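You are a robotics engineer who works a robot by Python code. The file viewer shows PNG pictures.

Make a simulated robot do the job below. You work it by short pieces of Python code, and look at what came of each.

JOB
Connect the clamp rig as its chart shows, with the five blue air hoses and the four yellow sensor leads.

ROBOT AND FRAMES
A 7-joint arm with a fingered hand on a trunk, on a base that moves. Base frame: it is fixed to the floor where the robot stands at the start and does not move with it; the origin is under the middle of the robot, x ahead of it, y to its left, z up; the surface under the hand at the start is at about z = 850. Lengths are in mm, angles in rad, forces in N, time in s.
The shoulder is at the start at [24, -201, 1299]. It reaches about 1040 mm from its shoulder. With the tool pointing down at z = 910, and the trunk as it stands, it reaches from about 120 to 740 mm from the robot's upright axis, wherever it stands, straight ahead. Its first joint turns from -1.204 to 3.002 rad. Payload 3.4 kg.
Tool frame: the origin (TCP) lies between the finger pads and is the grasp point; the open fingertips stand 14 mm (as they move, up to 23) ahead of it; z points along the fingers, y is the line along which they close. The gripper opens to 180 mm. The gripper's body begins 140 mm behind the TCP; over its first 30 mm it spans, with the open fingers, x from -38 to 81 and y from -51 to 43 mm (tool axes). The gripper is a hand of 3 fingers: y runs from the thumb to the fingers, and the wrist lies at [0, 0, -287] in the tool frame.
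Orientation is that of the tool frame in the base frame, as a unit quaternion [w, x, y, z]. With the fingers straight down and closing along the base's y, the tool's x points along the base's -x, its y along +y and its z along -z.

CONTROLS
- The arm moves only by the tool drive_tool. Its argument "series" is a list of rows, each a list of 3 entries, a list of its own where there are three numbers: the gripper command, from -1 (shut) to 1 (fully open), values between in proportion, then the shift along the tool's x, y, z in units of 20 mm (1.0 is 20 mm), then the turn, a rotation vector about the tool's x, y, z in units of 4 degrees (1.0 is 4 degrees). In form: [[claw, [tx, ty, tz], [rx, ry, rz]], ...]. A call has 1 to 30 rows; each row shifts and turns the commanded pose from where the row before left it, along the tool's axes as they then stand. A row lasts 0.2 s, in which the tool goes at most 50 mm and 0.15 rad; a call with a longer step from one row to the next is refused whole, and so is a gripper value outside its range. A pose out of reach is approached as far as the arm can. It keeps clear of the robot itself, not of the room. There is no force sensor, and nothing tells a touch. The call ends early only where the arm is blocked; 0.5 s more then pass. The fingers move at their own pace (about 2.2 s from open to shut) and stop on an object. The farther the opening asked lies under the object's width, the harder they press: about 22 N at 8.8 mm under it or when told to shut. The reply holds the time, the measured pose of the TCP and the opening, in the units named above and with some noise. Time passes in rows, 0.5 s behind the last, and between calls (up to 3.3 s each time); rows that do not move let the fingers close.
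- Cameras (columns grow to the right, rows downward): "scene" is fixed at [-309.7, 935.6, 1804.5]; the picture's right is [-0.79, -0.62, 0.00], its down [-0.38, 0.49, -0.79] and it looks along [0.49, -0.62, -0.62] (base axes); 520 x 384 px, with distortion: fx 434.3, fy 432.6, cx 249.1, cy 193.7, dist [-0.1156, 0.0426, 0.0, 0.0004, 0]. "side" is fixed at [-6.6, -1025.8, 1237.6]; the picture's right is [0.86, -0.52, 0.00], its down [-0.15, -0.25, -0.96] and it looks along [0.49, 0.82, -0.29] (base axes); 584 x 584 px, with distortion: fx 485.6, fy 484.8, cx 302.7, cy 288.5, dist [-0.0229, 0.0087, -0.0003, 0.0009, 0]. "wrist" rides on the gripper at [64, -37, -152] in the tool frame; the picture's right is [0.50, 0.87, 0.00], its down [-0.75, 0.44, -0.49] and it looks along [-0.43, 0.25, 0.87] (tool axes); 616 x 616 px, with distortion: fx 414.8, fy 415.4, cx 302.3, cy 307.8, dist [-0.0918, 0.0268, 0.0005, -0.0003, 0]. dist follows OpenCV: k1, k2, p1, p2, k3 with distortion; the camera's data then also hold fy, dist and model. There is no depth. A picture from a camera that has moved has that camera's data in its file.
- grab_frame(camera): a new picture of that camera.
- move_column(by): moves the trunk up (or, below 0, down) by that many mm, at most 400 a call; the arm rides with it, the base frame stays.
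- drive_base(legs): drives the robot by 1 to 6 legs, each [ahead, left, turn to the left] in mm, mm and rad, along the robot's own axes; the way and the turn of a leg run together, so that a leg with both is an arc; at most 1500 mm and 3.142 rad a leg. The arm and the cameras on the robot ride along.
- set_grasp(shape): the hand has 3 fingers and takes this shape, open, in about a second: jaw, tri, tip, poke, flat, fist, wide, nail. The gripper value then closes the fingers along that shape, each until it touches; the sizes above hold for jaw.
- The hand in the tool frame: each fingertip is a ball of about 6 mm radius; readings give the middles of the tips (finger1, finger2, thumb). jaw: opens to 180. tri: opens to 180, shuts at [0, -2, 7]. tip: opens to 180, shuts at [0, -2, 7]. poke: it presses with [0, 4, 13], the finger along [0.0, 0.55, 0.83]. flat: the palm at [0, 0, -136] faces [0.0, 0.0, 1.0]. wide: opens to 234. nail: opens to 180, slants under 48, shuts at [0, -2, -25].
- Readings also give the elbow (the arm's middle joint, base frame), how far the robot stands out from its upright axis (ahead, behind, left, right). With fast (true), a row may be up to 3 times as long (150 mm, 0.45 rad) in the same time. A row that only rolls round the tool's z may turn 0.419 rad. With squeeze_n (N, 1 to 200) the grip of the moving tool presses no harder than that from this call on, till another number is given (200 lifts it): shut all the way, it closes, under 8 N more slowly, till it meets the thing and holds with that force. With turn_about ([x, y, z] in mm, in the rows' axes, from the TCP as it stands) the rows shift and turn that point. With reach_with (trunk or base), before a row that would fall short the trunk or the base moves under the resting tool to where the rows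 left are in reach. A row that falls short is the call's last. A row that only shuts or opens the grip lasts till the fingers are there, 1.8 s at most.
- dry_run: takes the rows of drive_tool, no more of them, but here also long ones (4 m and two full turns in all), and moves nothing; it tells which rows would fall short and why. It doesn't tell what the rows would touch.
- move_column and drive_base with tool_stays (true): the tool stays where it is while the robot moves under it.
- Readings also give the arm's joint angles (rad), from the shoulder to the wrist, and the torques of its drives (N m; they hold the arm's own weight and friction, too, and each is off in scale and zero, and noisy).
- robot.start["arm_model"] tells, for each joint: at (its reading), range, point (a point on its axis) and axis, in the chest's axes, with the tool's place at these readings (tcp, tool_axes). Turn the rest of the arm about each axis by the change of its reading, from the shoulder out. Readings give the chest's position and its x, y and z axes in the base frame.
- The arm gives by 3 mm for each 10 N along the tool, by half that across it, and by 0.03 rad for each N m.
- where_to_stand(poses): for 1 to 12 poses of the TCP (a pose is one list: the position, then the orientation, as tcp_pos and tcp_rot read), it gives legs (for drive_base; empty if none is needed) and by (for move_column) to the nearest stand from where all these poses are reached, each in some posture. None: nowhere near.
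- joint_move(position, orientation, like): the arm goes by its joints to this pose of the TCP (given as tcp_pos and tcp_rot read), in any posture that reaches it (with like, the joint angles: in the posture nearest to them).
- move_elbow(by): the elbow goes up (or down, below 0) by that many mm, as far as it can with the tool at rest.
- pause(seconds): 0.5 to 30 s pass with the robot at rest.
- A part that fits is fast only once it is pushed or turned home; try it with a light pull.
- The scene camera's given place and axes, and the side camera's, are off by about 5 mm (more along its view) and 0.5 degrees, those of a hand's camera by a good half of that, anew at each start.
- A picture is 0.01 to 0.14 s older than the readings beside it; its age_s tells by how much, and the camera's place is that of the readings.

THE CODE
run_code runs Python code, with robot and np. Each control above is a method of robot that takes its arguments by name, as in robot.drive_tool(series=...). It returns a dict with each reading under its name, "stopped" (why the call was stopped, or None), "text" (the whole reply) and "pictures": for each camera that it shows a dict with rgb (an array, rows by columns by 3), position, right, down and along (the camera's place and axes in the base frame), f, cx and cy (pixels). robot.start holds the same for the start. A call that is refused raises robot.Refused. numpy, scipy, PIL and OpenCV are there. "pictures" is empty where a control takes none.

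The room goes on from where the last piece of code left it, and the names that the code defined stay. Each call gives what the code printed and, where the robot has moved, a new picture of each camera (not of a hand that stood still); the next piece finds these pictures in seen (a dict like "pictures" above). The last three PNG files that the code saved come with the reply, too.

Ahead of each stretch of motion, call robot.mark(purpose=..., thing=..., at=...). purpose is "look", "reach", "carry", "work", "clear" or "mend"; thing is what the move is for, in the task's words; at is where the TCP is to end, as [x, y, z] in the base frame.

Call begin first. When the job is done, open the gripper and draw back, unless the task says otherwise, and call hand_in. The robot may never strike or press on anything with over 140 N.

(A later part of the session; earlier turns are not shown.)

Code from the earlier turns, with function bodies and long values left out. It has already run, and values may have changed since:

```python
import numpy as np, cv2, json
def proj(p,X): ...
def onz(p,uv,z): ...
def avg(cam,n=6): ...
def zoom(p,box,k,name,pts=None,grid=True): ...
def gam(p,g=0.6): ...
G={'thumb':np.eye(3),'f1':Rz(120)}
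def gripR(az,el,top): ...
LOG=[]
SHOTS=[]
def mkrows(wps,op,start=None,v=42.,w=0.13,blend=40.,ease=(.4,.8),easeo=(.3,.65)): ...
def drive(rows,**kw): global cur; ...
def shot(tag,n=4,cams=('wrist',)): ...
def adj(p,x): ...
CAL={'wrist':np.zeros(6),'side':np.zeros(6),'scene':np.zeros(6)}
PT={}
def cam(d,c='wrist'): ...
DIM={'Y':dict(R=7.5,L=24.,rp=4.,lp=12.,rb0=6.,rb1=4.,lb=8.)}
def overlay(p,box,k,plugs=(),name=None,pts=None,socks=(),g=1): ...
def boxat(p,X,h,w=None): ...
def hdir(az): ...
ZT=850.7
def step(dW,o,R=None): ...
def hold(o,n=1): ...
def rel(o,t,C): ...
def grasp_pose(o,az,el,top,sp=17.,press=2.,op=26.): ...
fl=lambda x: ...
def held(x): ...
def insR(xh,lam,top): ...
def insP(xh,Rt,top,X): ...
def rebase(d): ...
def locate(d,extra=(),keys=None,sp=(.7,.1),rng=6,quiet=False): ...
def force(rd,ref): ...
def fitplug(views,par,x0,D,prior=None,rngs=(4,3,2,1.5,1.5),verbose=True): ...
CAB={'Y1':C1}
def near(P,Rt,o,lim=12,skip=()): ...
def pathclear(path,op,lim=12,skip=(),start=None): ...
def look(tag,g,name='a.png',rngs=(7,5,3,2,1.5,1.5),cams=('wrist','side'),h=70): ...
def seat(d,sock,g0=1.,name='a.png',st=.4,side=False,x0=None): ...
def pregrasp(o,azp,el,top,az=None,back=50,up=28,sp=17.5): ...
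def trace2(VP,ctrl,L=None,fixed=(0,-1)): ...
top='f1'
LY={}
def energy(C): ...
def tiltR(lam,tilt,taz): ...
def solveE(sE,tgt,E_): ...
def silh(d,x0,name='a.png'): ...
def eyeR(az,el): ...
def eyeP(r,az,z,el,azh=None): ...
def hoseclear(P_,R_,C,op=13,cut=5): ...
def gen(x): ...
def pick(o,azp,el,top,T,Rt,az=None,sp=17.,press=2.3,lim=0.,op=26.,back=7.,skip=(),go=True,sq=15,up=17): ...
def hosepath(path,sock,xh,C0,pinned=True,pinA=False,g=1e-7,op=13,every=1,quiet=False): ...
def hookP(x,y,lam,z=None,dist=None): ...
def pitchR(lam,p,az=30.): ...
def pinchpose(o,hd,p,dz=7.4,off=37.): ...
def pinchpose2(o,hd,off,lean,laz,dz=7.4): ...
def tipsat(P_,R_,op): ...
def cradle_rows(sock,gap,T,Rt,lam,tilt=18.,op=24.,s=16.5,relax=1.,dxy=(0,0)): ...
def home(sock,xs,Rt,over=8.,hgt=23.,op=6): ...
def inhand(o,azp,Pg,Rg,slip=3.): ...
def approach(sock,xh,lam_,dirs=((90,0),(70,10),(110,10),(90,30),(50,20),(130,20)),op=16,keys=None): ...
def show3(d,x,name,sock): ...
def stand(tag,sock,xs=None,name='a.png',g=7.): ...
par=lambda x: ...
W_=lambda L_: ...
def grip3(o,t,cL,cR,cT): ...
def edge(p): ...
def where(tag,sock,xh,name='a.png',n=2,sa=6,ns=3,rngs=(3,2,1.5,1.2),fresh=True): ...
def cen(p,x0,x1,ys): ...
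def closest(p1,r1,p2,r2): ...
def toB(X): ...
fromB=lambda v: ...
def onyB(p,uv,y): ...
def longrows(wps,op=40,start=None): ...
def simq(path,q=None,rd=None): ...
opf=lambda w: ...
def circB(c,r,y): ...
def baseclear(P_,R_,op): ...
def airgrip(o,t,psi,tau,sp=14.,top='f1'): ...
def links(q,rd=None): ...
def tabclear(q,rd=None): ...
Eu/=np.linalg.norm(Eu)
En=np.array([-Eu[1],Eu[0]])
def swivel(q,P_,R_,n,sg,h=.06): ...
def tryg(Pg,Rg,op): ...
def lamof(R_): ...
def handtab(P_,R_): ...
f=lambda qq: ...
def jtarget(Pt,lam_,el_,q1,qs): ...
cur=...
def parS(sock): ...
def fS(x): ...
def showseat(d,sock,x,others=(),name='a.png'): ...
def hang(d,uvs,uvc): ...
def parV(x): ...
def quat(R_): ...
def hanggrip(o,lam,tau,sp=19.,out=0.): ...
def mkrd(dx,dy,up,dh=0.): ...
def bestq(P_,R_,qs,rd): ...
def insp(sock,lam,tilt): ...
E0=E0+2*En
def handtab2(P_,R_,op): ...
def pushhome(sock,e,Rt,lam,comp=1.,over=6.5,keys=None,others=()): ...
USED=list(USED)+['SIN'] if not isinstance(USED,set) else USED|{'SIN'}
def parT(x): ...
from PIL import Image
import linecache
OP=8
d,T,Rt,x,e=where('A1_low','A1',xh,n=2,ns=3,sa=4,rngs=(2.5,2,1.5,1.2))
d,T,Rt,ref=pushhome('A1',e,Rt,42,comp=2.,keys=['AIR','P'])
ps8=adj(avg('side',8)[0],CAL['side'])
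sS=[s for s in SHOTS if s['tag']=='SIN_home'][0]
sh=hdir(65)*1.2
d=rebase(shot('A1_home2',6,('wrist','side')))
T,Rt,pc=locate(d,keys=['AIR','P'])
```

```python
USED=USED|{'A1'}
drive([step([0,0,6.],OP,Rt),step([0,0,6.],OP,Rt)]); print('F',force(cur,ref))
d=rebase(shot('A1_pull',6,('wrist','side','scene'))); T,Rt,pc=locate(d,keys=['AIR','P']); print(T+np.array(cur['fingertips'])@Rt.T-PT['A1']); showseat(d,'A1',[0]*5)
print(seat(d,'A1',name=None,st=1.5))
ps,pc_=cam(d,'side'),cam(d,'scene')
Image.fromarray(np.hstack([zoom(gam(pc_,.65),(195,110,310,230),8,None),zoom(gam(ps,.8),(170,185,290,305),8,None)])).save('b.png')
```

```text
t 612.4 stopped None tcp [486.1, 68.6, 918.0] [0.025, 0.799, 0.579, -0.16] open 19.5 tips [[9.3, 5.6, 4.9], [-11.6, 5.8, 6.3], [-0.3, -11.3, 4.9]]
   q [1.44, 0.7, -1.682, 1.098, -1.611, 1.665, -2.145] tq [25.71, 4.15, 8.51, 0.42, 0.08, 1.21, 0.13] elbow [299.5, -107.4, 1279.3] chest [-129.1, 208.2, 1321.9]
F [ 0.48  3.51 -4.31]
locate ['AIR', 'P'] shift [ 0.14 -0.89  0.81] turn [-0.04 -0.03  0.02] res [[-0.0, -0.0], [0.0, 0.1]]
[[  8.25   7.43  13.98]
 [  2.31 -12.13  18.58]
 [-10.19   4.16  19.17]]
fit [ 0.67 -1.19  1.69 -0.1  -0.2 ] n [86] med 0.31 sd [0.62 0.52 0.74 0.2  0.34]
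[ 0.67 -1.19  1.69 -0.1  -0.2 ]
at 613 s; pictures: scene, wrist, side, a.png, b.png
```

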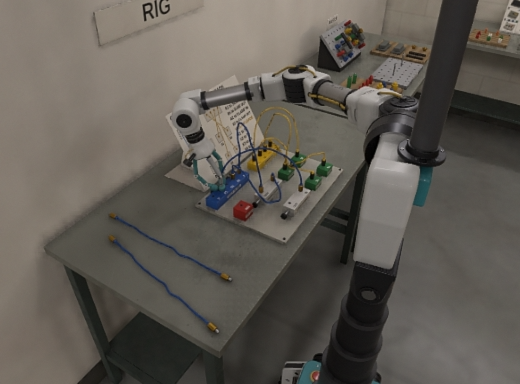

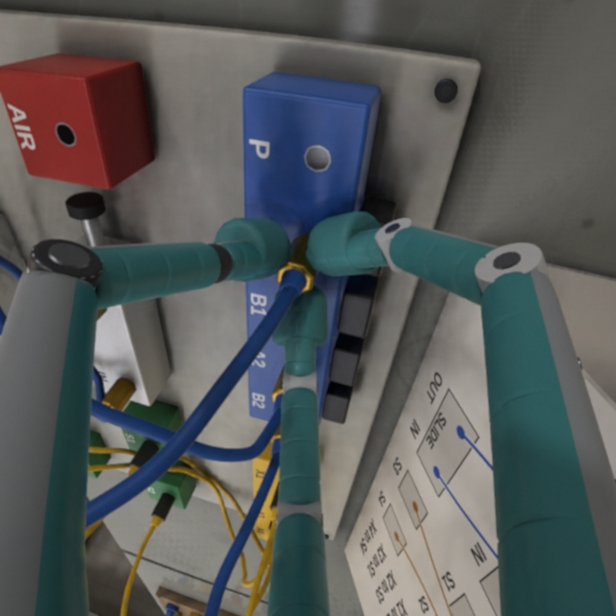

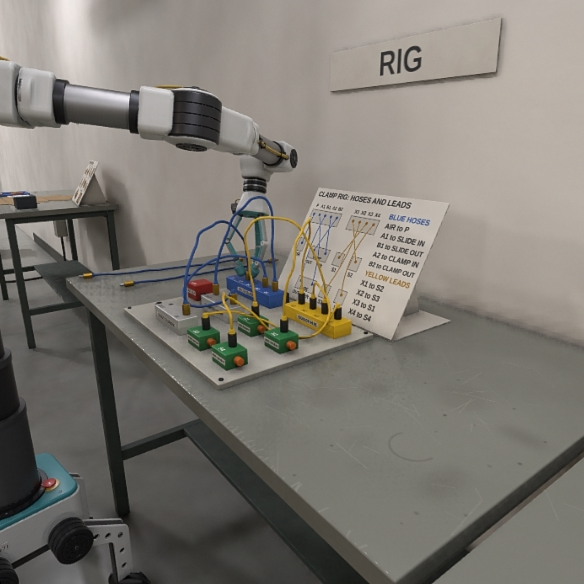

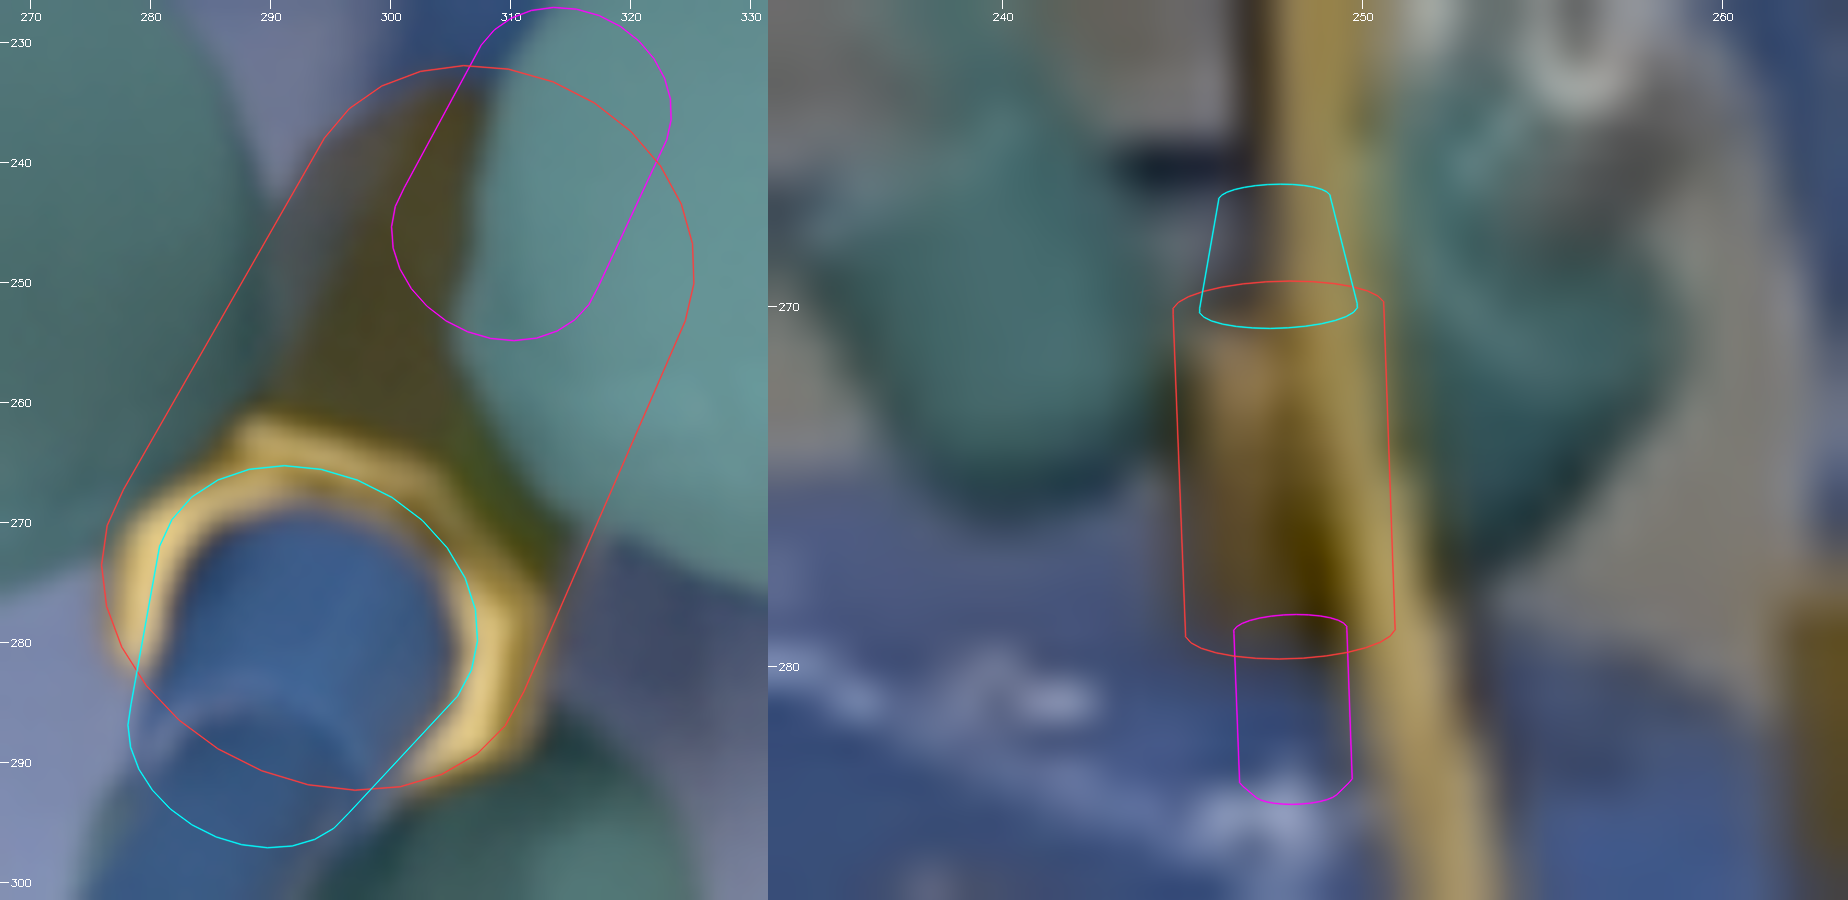

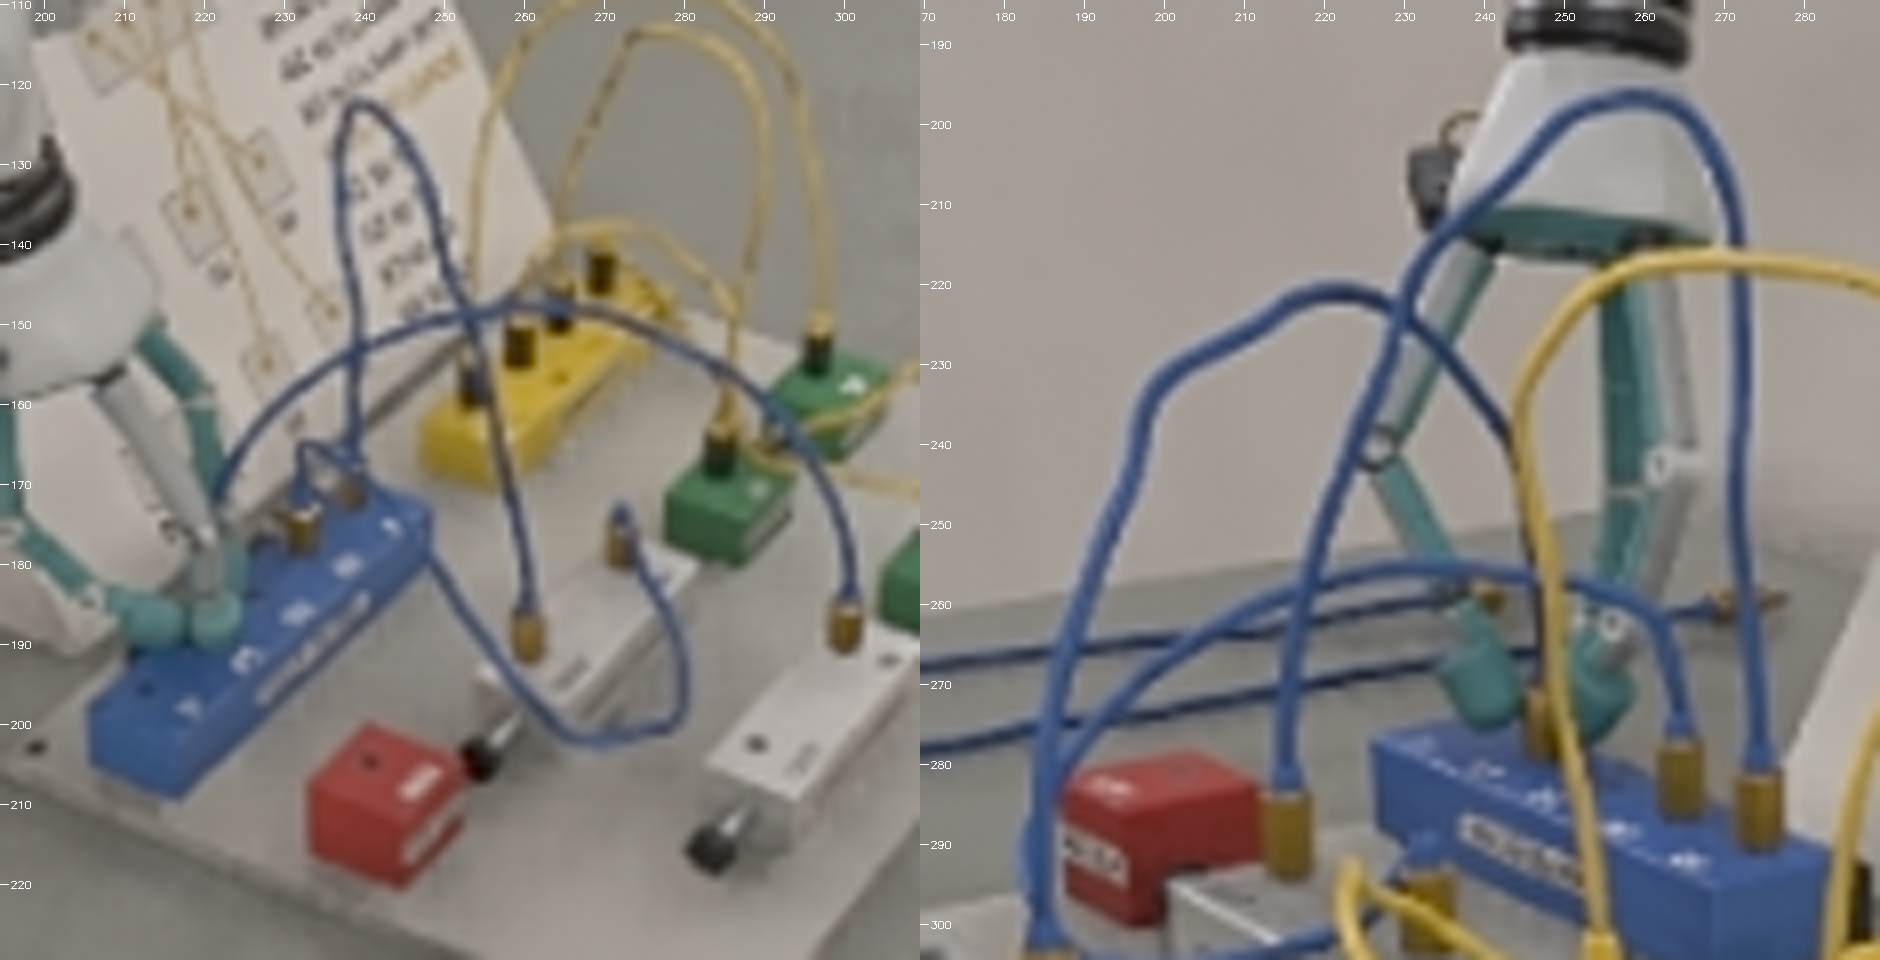

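```python
C_=[(222,171),(225,165),(231,158.5),(239,153.5),(250,149.5),(261,147.5),(272,149.5),(283,155),(292,162),(298,170),(300.5,178),(300.5,183)]
S_=[(247,262),(246,250),(243,240),(238,232),(231,225),(222,221),(215,223),(208,227),(201,231),(197.5,237),(196,245),(192,255),(188,267),(185.5,280),(185,295)]
CAB['H3']=trace2([(pc_,C_),(ps,S_)],[PT['A1']+[0,0,31.6],(475,58,975),(445,35,1025),(395,-5,1055),(340,-45,1055),(295,-80,1025),(272,-98,970),PT['SIN']+[0,0,31.6]],L=425); print(CAB['H3'][::10].round())
print(LY)
for sk,lams,tilt in(('SOUT',range(165,290,15),16),('AIR',range(165,290,15),16),('B1',range(-24,70,10),18),('P',range(0,70,15),18)):
    for lam in lams:
        xq=np.array([0,.6,5,tilt,0]); Ri=insR(xq,lam,top); Pd=insP(xq,Ri,top,PT[sk]-[0,0,12]); print(sk,lam,{k:v for k,v in near(Pd,Ri,14,25).items() if k not in('man','sl','air')})
```

```text
length 425.0 cost 23
[[ 485.   66.  928.]
 [ 481.   59.  964.]
 [ 469.   50.  996.]
 [ 452.   36. 1024.]
 [ 430.   18. 1045.]
 [ 404.   -3. 1059.]
 [ 374.  -23. 1065.]
 [ 345.  -41. 1060.]
 [ 320.  -60. 1044.]
 [ 299.  -77. 1020.]
 [ 283.  -91.  992.]
 [ 271. -101.  960.]]
{'H4n': array([228.2 , 324.92, 183.32]), 'H4f': array([715.3 , 359.07,   4.  ]), 'H5n': array([143.22, 477.15, 171.51]), 'H5f': array([630.6 , 430.18,  -5.  ])}
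SOUT 165 {'slrod': (18.7, 'f1d'), '~H3': (24.6, 'thm')}
SOUT 180 {'~H3': (15.1, 'thp'), 'slrod': (19.5, 'f2d')}
SOUT 195 {'~H3': (10.7, 'thp'), 'slrod': (18.8, 'f2d')}
SOUT 210 {'~H3': (12.8, 'thp'), 'slrod': (18.5, 'f2d')}
SOUT 225 {'~H3': (15.4, 'thp'), 'slrod': (18.6, 'f2d')}
SOUT 240 {'~H3': (17.3, 'thp'), 'slrod': (19.0, 'f2d')}
SOUT 255 {'~H3': (19.2, 'thp'), 'slrod': (19.8, 'f2d'), 'plugSIN': (24.3, 'f1m')}
SOUT 270 {'~H3': (3.8, 'f1p'), 'plugSIN': (16.8, 'f1m'), 'slrod': (21.0, 'f2d')}
SOUT 285 {'~H3': (-10.1, 'f1p'), 'plugSIN': (17.5, 'f1m'), 'slrod': (21.0, 'thd')}
AIR 165 {'~H2': (1.1, 'thm')}
AIR 180 {'~H2': (3.8, 'thm')}
AIR 195 {'~H2': (9.1, 'thm')}
AIR 210 {'~H2': (6.8, 'f1m'), '~H3': (8.4, 'cam')}
AIR 225 {'~H3': (-10.9, 'cam'), '~H2': (-4.2, 'f1m')}
AIR 240 {'~H3': (-13.0, 'cam'), '~H2': (-5.2, 'f1m'), '~H1': (5.4, 'cam')}
AIR 255 {'~H1': (-18.3, 'cam'), '~H3': (-9.4, 'cam'), '~H2': (0.3, 'f1m')}
AIR 270 {'~H3': (0.1, 'cam'), '~H2': (1.7, 'f1m'), '~H1': (2.9, 'cam')}
AIR 285 {'~H2': (-1.5, 'f1m'), '~H3': (9.4, 'palm'), '~H1': (17.7, 'f1p')}
B1 -24 {'~H3': (0.5, 'thm'), '~H2': (1.5, 'f2m'), 'plugA1': (3.8, 'thd'), '~H1': (9.8, 'palm'), 'plugA2': (17.2, 'f2d')}
B1 -14 {'~H3': (-5.3, 'thm'), '~H2': (0.7, 'f2m'), 'plugA1': (2.4, 'thd'), 'plugA2': (13.1, 'f2d'), '~H1': (19.5, 'palm')}
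B1 -4 {'~H3': (-8.0, 'thm'), '~H2': (-0.6, 'f2m'), 'plugA1': (3.0, 'thd'), 'plugA2': (9.1, 'f2d'), '~H1': (17.9, 'f2p')}
B1 6 {'~H3': (-4.3, 'thm'), '~H2': (-4.2, 'f2m'), 'plugA1': (5.4, 'thd'), 'plugA2': (5.5, 'f2d'), '~H1': (14.5, 'f2p')}
B1 16 {'~H2': (-7.6, 'f2m'), '~H3': (-0.5, 'thm'), 'plugA2': (3.2, 'f2d'), 'plugA1': (9.0, 'thd'), '~H1': (15.1, 'f2p')}
B1 26 {'~H2': (-5.1, 'f2m'), 'plugA2': (2.5, 'f2d'), '~H3': (2.8, 'thm'), 'plugA1': (12.9, 'thd'), '~H1': (19.2, 'f2p')}
B1 36 {'~H2': (0.7, 'f2d'), '~H3': (3.4, 'thp'), 'plugA2': (3.9, 'f2d'), 'plugA1': (17.0, 'thd')}
B1 46 {'~H3': (1.5, 'thp'), '~H2': (6.0, 'f2d'), 'plugA2': (6.3, 'f2d'), 'plugA1': (16.9, 'f1d')}
B1 56 {'~H3': (-0.9, 'thp'), 'plugA2': (9.6, 'f2d'), '~H2': (11.5, 'f2d'), 'plugA1': (11.8, 'f1d')}
B1 66 {'~H3': (-3.1, 'thp'), 'plugA1': (6.0, 'f1d'), '~H2': (12.1, 'thm'), 'plugA2': (13.4, 'f2d')}
P 0 {'~H3': (-5.7, 'f2m'), 'plugA1': (7.7, 'f2d')}
P 15 {'~H3': (-4.5, 'f2m'), 'plugA1': (3.3, 'f2d')}
P 30 {'~H3': (-0.9, 'f2m'), 'plugA1': (2.7, 'f2d')}
P 45 {'plugA1': (5.8, 'f2d'), '~H3': (7.4, 'f2d')}
P 60 {'plugA1': (10.8, 'f2d'), '~H3': (14.8, 'f2d')}
at 613 s; pictures: none, as the robot has not moved
```

```python
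o=fl(LY['H4n'])[0]; Ppre,Rg,Pg=pregrasp(o,183.3,50,top); print(Ppre,Pg)
T0_=T+[0,0,-1.]
W=[(T0_+[10,14,36],Rt),((485,160,1000),gripR(15,98,top)),((430,262,1010),gripR(-65,84,top)),((345,320,975),gripR(-140,64,top)),(Ppre,Rg)]
rows=mkrows(W,30,start=(T0_,Rt),v=[20,42,46,46,30],w=.22,blend=[18,55,55,40],ease=(.6,)); cl=pathclear(mkrows.path,30,25,skip=('table',)); print(len(rows),cl)
res=simq(mkrows.path); print(max(a[1] for a in res),res[-1][0].round(2),min(tabclear(a[0]) for a in res))
pre=[step([0,0,-2.5],OP,Rt),step([0,0,0],30,Rt)]
dr=robot.dry_run(series=pre+rows+longrows([(Pg,Rg)],26,start=(Ppre,Rg)))['text']; print(dr)
if 'every row is in reach' in dr and all(v[0]>3 or v[2]<2 for k,v in cl.items()):
    robot.mark(purpose="clear",thing="blue air hose plug at A1",at=W[0][0].tolist()); drive(pre+rows[:2])
    robot.mark(purpose="reach",thing="near plug of the fourth blue air hose",at=Pg.tolist()); r=drive(rows[2:]+hold(30,1),fast=True)
    d,T,Rt,o,azp=look('H4n_pre',LY['H4n']); print(o,azp)
```

```text
[276.6  327.71 932.47] [244.52 325.86 866.17]
22 {'man': (6.5, 'f1d', 0), 'plugA1': (4.2, 'f2d', 0), '~H3': (5.2, 'f2d', 2)}
0.00044232389041394207 [ 1.26  0.36 -1.56  1.12 -1.22  1.74  2.03] (218, 13)
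every row is in reach
fingertips at the last pose, as now bent (base frame): [[233.0, 323.0, 868.0], [244.0, 334.0, 857.0], [245.0, 314.0, 858.0]]
t 615.0 stopped None tcp [495.2, 79.4, 945.9] [0.026, 0.799, 0.579, -0.16] open 29.3 tips [[17.5, 9.8, 6.7], [-17.9, 9.7, 6.9], [-0.7, -20.6, 6.8]]
   q [1.478, 0.675, -1.67, 1.079, -1.602, 1.714, -2.143] tq [25.15, 1.78, 8.59, 1.4, 0.72, 0.27, 0.07] elbow [303.5, -99.7, 1287.5] chest [-130.1, 207.3, 1323.3]
t 619.6 stopped None tcp [276.4, 326.4, 932.9] [-0.333, -0.269, 0.9, 0.076] open 29.3 tips [[17.5, 9.8, 6.7], [-17.9, 9.7, 6.9], [-0.7, -20.6, 6.8]]
   q [1.297, 0.356, -1.639, 1.126, -1.166, 1.702, 2.028] tq [24.52, 0.69, 8.84, 2.89, 1.02, 0.19, 0.12] elbow [307.8, 20.7, 1217.6] chest [-129.7, 209.9, 1323.4]
fit [228.35 325.89 182.79] n [82] med 0.17 sd [0.17 0.21 0.7 ]
[228.35 325.89 858.22] 182.79342377675965
at 620 s; pictures: scene, wrist, side, a.png
```

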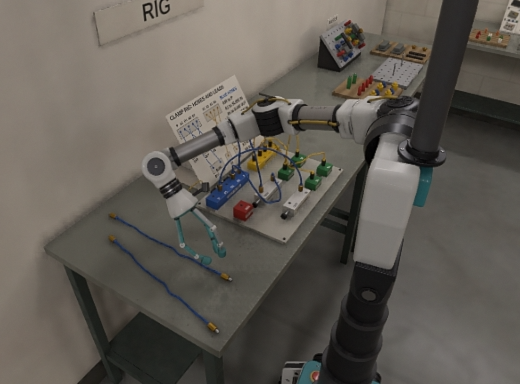

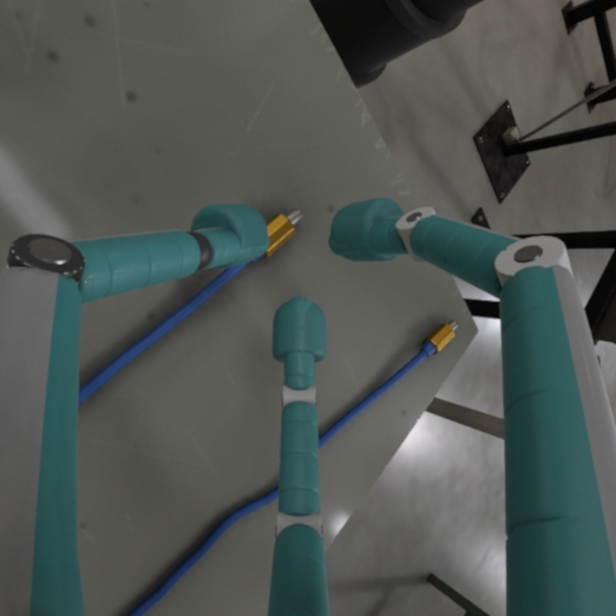

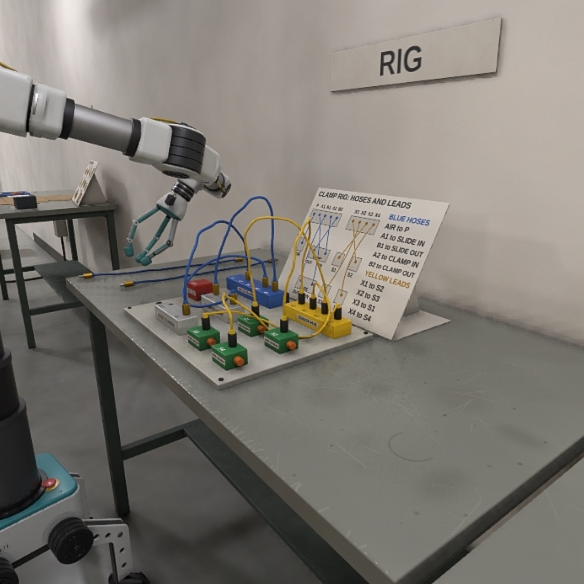

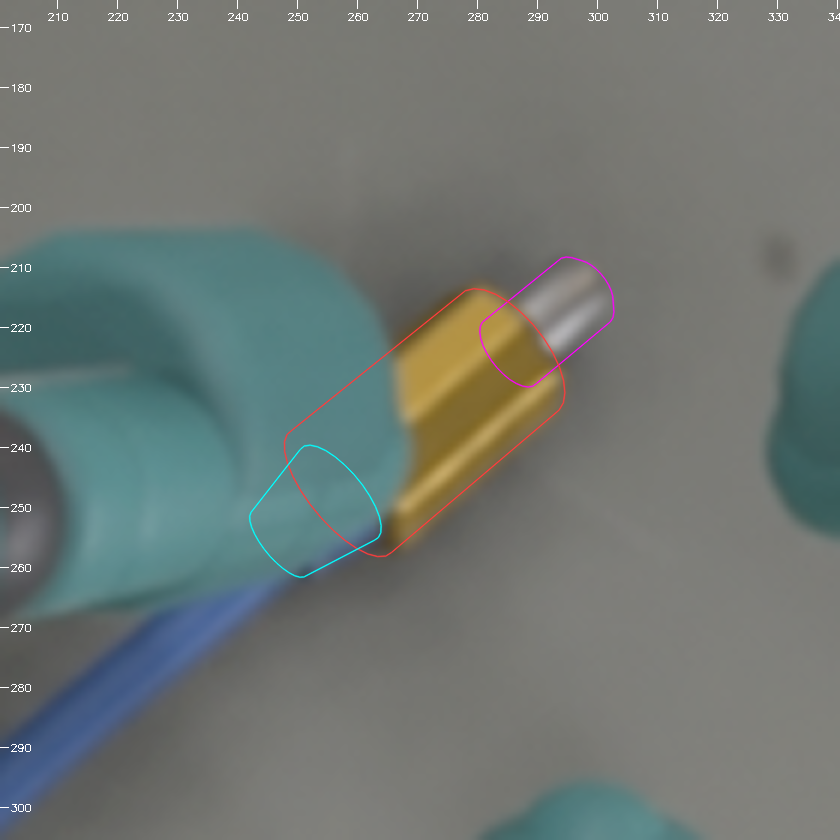

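```python
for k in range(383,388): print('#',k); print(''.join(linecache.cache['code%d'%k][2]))
pc=d['pc']; EP=np.array([[*(E0+Eu*s),ZT] for s in range(200,560,20)]); print(EP[[0,-1]],E0,Eu,En)
Image.fromarray(zoom(gam(pc,.8),(300,0,520,400),3,None,proj(pc,EP))).save('a.png')
print(onz(pc,[(478,331),(440,390),(345,520)],ZT))
```

```text
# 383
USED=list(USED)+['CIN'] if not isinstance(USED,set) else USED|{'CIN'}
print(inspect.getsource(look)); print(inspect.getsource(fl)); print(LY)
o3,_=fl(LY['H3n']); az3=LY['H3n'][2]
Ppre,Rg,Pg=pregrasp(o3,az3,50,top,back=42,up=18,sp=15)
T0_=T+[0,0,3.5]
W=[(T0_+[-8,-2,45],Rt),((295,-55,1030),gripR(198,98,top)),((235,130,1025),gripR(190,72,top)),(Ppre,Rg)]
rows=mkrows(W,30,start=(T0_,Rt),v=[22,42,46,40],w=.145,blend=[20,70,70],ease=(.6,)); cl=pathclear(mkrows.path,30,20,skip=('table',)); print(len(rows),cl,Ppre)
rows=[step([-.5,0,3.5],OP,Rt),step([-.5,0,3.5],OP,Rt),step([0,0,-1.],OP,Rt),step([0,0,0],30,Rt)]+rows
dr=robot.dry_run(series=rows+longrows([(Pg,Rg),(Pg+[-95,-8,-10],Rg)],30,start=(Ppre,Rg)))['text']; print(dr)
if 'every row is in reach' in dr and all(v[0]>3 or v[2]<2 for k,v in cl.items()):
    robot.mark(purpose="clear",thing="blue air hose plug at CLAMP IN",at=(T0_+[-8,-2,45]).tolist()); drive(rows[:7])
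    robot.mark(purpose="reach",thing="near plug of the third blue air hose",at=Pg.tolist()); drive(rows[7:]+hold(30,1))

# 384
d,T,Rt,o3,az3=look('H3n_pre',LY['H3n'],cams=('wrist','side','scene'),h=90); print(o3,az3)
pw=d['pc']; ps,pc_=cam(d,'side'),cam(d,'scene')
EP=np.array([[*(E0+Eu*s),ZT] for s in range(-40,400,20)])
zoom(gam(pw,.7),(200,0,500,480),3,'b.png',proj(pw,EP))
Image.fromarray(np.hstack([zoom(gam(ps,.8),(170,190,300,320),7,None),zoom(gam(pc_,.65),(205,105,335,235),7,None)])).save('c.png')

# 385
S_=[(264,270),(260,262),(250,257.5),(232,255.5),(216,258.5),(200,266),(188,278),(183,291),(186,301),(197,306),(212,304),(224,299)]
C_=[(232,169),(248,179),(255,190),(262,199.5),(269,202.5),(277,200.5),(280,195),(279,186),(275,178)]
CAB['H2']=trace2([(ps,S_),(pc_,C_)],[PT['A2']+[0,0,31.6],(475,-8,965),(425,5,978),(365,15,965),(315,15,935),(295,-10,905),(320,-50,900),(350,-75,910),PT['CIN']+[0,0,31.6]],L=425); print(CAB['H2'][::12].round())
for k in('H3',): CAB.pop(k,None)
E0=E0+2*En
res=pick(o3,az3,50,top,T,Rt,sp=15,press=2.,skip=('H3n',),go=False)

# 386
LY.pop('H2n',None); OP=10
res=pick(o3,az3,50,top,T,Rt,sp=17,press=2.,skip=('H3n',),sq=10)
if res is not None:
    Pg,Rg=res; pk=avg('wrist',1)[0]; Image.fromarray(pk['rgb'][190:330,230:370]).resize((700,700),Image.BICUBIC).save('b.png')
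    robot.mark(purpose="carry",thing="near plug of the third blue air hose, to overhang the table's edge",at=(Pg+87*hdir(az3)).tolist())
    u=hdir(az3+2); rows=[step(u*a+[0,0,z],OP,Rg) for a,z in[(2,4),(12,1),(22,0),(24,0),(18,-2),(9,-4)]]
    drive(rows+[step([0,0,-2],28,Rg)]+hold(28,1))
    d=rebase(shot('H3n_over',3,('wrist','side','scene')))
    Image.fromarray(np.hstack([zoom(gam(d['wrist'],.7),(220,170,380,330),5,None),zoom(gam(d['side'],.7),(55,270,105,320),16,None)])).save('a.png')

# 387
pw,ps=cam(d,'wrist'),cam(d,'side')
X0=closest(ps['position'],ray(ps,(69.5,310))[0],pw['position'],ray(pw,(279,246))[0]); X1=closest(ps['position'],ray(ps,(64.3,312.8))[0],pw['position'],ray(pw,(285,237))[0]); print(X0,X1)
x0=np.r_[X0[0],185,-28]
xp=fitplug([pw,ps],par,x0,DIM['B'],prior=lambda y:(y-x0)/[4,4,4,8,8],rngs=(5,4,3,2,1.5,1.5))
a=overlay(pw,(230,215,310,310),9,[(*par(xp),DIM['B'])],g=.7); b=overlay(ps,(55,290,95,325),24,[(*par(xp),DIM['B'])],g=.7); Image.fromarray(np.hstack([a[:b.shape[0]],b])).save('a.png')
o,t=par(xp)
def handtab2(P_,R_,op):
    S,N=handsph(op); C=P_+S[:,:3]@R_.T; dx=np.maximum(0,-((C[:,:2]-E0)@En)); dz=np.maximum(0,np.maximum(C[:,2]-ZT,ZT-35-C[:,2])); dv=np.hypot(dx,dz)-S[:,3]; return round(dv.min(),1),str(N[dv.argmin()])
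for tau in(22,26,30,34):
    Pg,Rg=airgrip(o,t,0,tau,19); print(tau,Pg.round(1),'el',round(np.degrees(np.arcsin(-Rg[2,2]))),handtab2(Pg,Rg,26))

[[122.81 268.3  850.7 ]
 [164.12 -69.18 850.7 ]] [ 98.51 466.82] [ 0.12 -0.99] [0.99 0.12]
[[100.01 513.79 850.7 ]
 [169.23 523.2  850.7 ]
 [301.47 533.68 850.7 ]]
at 620 s; pictures: a.png
```

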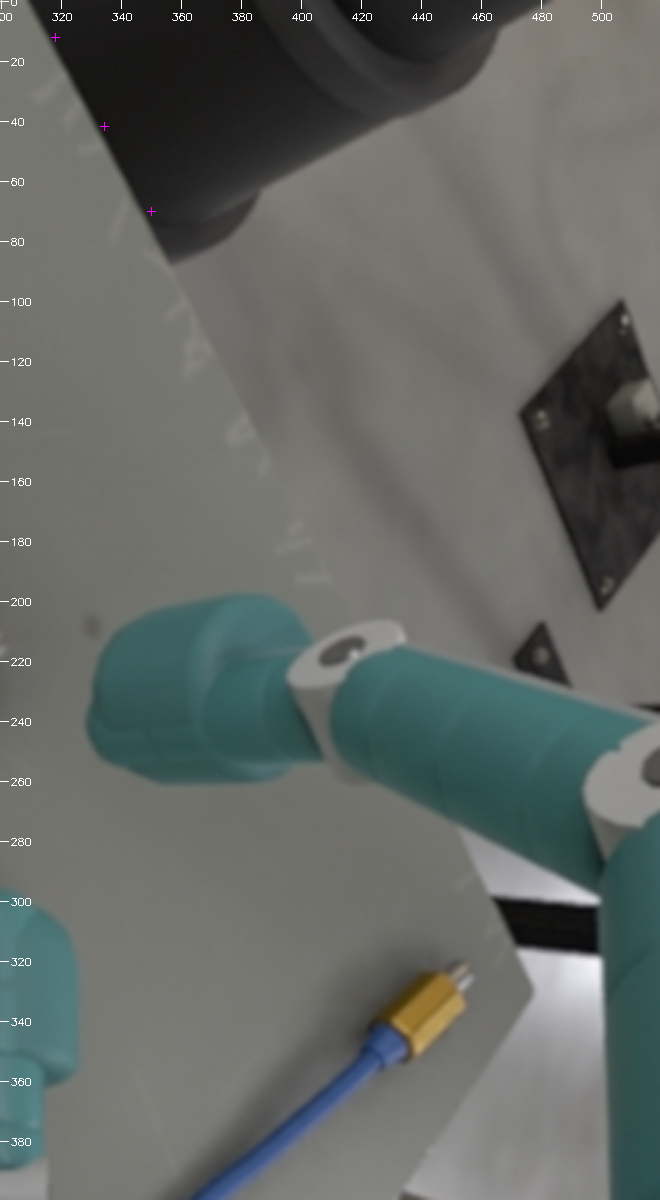

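```python
s4=[s for s in SHOTS if s['tag']=='H3n_over4'][0]; s5=[s for s in SHOTS if s['tag']=='H3n_grip2'][0]
pw_,ps_=cam(s4,'wrist'),cam(s4,'side'); g0=np.r_[70,250,826,185,-39.]
for s_ in(s4,s5): print(s_['T'],(s_['T'][:2]-E0)@En,np.degrees(np.arcsin(-s_['R'][2,2])),s_['rd']['fingertips'])
o5,t5=held(np.array([-1,2,5,22,0.])); ow=s5['T']+s5['R']@G[top]@o5; tw=s5['R']@G[top]@t5; print(ow,(ow[:2]-E0)@En,tw)
xr=fitplug([pw_,ps_],par,np.r_[ow,185,-40],DIM['B'],rngs=(6,4,3,2,1.5,1.5)); orr,tr=par(xr); print('shoulder past edge',(orr[:2]-E0)@En,'z',orr[2]-ZT,'grip pt',((orr-17*tr)[:2]-E0)@En,(orr-17*tr)[2]-ZT)
LYH4=LY['H4n'].copy(); OP=10
res=pick(o,azp,50,top,T,Rt,sp=17,press=2.,skip=('H4n',),go=False)
```

```text
[ 81.65 247.14 835.81] -43.422683021666494 69.17406233649014 [[20.9, 11.7, 6.8], [-21.4, 11.2, 6.9], [-0.6, -24.9, 6.9]]
[ 82.67 247.23 832.33] -42.40446464388601 67.27434462709073 [[8.9, 4.7, 5.9], [-9.4, 6.3, 6.8], [0.2, -12.0, 5.0]]
[ 70.79 244.96 814.87] -54.46943058394614 [-0.7  -0.07 -0.71]
fit [ 70.03 245.74 817.31 186.   -39.33] n [165, 21] med 0.29 sd [0.24 0.25 0.74 0.52 0.56]
shoulder past edge -55.12476229172799 z -33.39457148406575 grip pt -41.97739310502574 -22.619791871034522
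grasp [244.17 326.66 866.17] {'~H4': (11.0, 'thd', 5)}
NOT RUN every row is in reach
fingertips at the last pose, as now bent (base frame): [[224.0, 325.0, 872.0], [247.0, 344.0, 853.0], [249.0, 309.0, 852.0]]
at 620 s; pictures: scene, wrist, side
```

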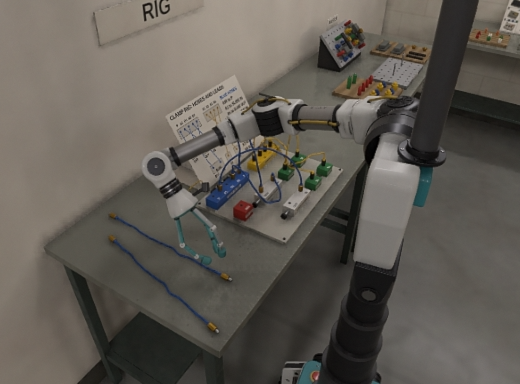

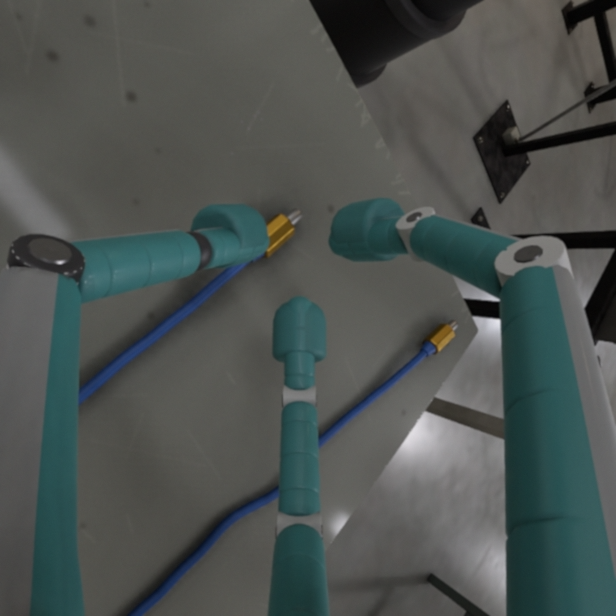

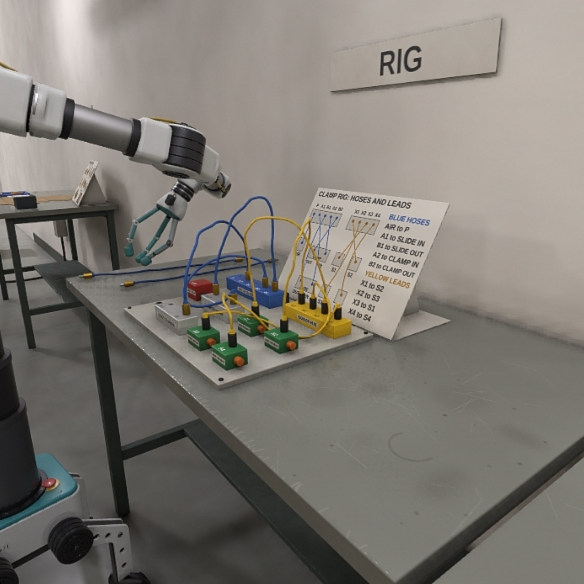

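```python
def atedge(Pg,az,past,z):
    u=hdir(az); s=(((Pg[:2]-E0)@En)+past)/-(u[:2]@En); P_=Pg+u*s; P_[2]=z; return P_
Pg,Rg=grasp_pose(o,azp,50,top,sp=17,press=2.)
az2=185; Rr=gripR(az2,68,top); Pr=atedge(Pg,184,46,838.5)
def sliderows(Pg,Rg):
    W=[(Pg+hdir(184)*14+[0,0,5],Rg),(atedge(Pg,184,5,871),gripR(184.5,57,top)),(atedge(Pg,184,36,857),gripR(az2,64,top)),(Pr,Rr)]
    return mkrows(W,OP,start=(Pg,Rg),v=[14,28,18,10],w=.1,blend=[6,18,10],ease=(.4,.8),easeo=(.5,))
rows2=sliderows(Pg,Rg); path2=mkrows.path
for P_,R_ in path2: print(P_.round(1),handtab2(P_,R_,14))
print(handtab2(Pr,Rr,37),min(tabclear(a[0]) for a in simq(path2)))
dr=robot.dry_run(series=longrows([(Pg,Rg)],26,start=(T,Rt))+rows2)['text']; print(dr)
if 'every row is in reach' in dr:
    res=pick(o,azp,50,top,T,Rt,sp=17,press=2.,skip=('H4n',),sq=10)
    dk=rebase(shot('H4n_pinch',2,('wrist',))); Image.fromarray(gam(dk['wrist'],.7)['rgb'][190:330,230:370]).resize((700,700),Image.BICUBIC).save('b.png')
```

```text
[239.2 326.3 868. ] (np.float64(1.7), 'f2d')
[227.8 325.5 871. ] (np.float64(4.7), 'thd')
[201.3 323.7 871.1] (np.float64(4.9), 'thd')
[174.7 321.8 871.1] (np.float64(4.9), 'thd')
[148.2 319.9 871.1] (np.float64(4.9), 'thd')
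[121.7 318.1 870.7] (np.float64(4.5), 'thd')
[101.8 316.7 866.2] (np.float64(6.0), 'f2d')
[ 86.3 315.6 859.2] (np.float64(9.3), 'f2d')
[ 77.7 315.  851. ] (np.float64(8.8), 'f2m')
[ 73.1 314.7 842.7] (np.float64(8.4), 'f2m')
[ 70.8 314.5 838.5] (np.float64(8.8), 'f2m')
(np.float64(3.8), 'f2m') (153, 13)
every row is in reach
fingertips at the last pose, as now bent (base frame): [[50.0, 312.0, 838.0], [77.0, 333.0, 826.0], [80.0, 297.0, 826.0]]
grasp [244.17 326.66 866.17] {'~H4': (11.0, 'thd', 5)}
t 622.3 stopped None tcp [244.2, 326.4, 866.0] [-0.332, -0.269, 0.9, 0.082] open 22.4 tips [[10.7, 6.1, 5.5], [-11.1, 7.2, 5.5], [0.2, -13.1, 4.9]]
   q [1.197, 0.356, -1.669, 1.148, -1.215, 1.59, 2.018] tq [21.62, 0.71, 7.59, 2.91, 0.32, -0.47, 0.05] elbow [295.6, 15.5, 1182.0] chest [-130.8, 207.6, 1322.5]
tips [869.7  858.01 858.05] [[ -0.07 -12.32   5.5 ]
 [ 11.79   6.01   5.5 ]
 [-11.44   6.38   4.9 ]]
at 622 s; pictures: scene, wrist, side, b.png
```

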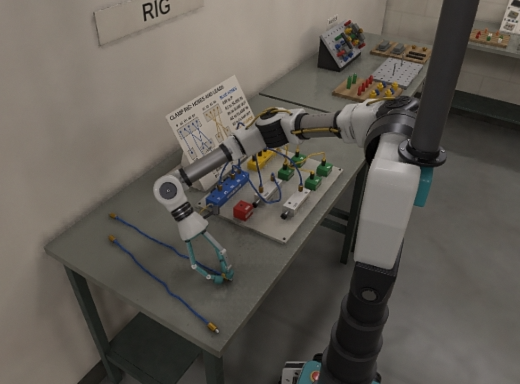

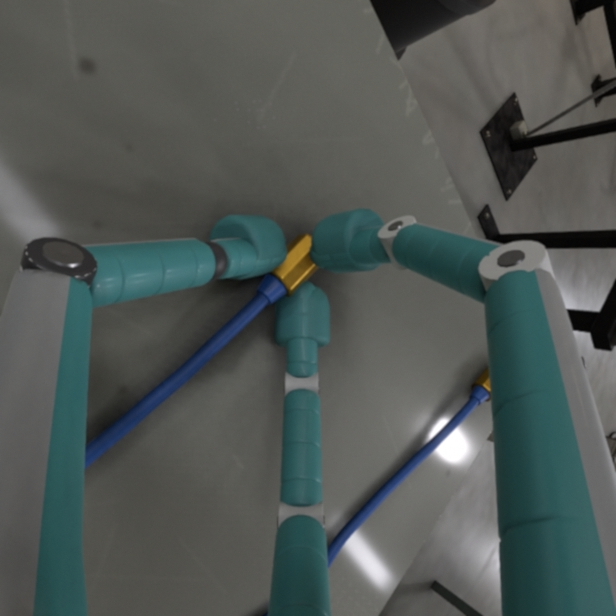

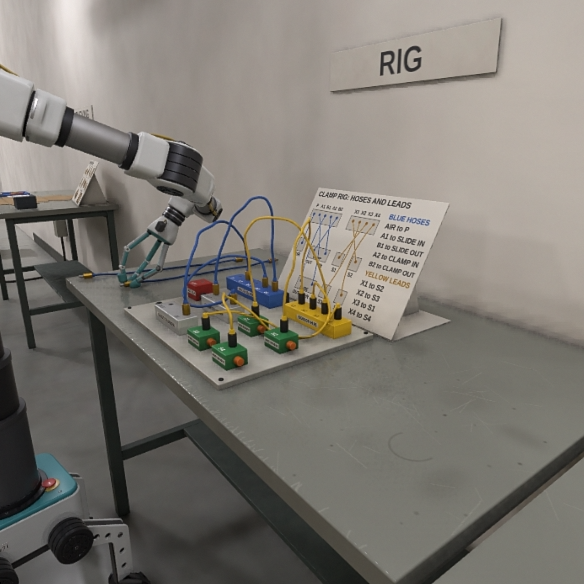

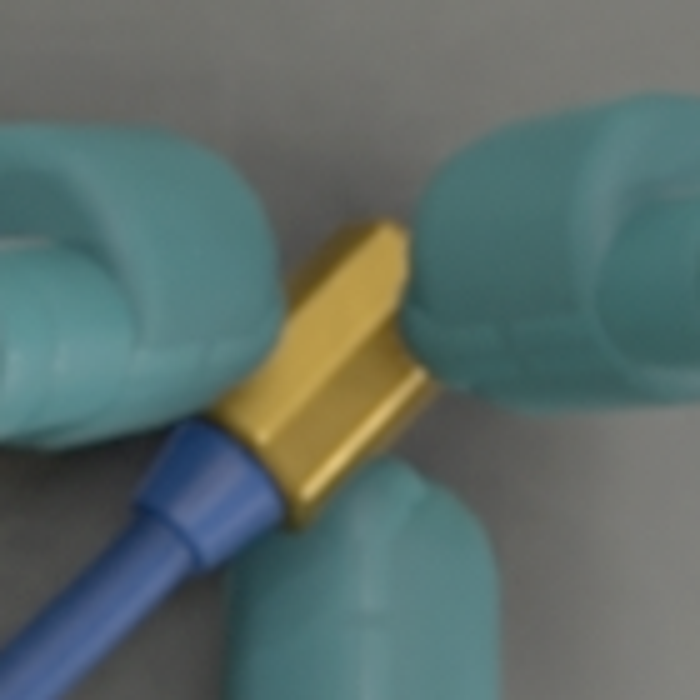

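```python
robot.mark(purpose="carry",thing="near plug of the fourth blue air hose, to overhang the table's edge",at=Pr.tolist())
drive(rows2+[step([0,0,0],37,Rr)]+hold(37,1))
d=rebase(shot('H4n_over',3,('wrist','side','scene'))); pw,ps=cam(d,'wrist'),cam(d,'side')
Ps=atedge(Pg,184,55,ZT-33); x0=np.r_[Ps,185,-38]
xp=fitplug([pw,ps,cam(d,'scene')],par,x0,DIM['B'],prior=lambda y:(y-x0)/[5,5,5,8,8],rngs=(8,6,4,3,2,1.5,1.5))
o,t=par(xp); a=overlay(pw,(230,205,330,310),8,[(o,t,DIM['B'])],g=.7); b=overlay(ps,boxat(ps,o,18),24,[(o,t,DIM['B'])],g=.7); n_=min(a.shape[0],b.shape[0]); Image.fromarray(np.hstack([a[:n_],b[:n_]])).save('a.png')
rel(o,t,d['T']+np.array(cur['fingertips'])@d['R'].T); print('past',(o[:2]-E0)@En,o[2]-ZT)
for tau in(22,26,30):
    Pg2,Rg2=airgrip(o,t,0,tau,18.5); print(tau,Pg2.round(1),'el',round(np.degrees(np.arcsin(-Rg2[2,2]))),handtab2(Pg2,Rg2,21),handtab2(Pg2,Rg2,12))
```

```text
t 626.4 stopped None tcp [70.7, 315.2, 836.7] [-0.186, -0.295, 0.936, 0.043] open 37.8 tips [[21.2, 11.7, 7.1], [-20.7, 13.1, 6.9], [0.4, -24.7, 6.6]]
   q [1.197, 0.396, -1.808, 1.854, -1.635, 1.272, 2.684] tq [18.05, 0.08, 8.55, 4.77, 0.9, -0.17, 0.05] elbow [296.2, -2.3, 1178.6] chest [-130.3, 208.1, 1324.6]
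fit [ 62.2  314.51 819.13 183.53 -38.3 ] n [165, 22, 21] med 0.27 sd [0.21 0.23 0.65 0.49 0.54]
   s 0.8 side -1.2 up 26.1 dist 26.2
   s -16.6 side -22.8 up -5.3 dist 23.4
   s -17.9 side 20.5 up -4.5 dist 21.0
past -54.54305314720094 -31.571388053145824
22 [ 77.3 315.4 834.6] el 60 (np.float64(-5.2), 'f2m') (np.float64(-3.9), 'f2m')
26 [ 76.4 315.4 834.7] el 64 (np.float64(-2.2), 'f2m') (np.float64(-0.6), 'f2m')
30 [ 75.4 315.3 834.8] el 68 (np.float64(0.9), 'f2m') (np.float64(2.9), 'f2m')
at 626 s; pictures: scene, wrist, side, a.png
```

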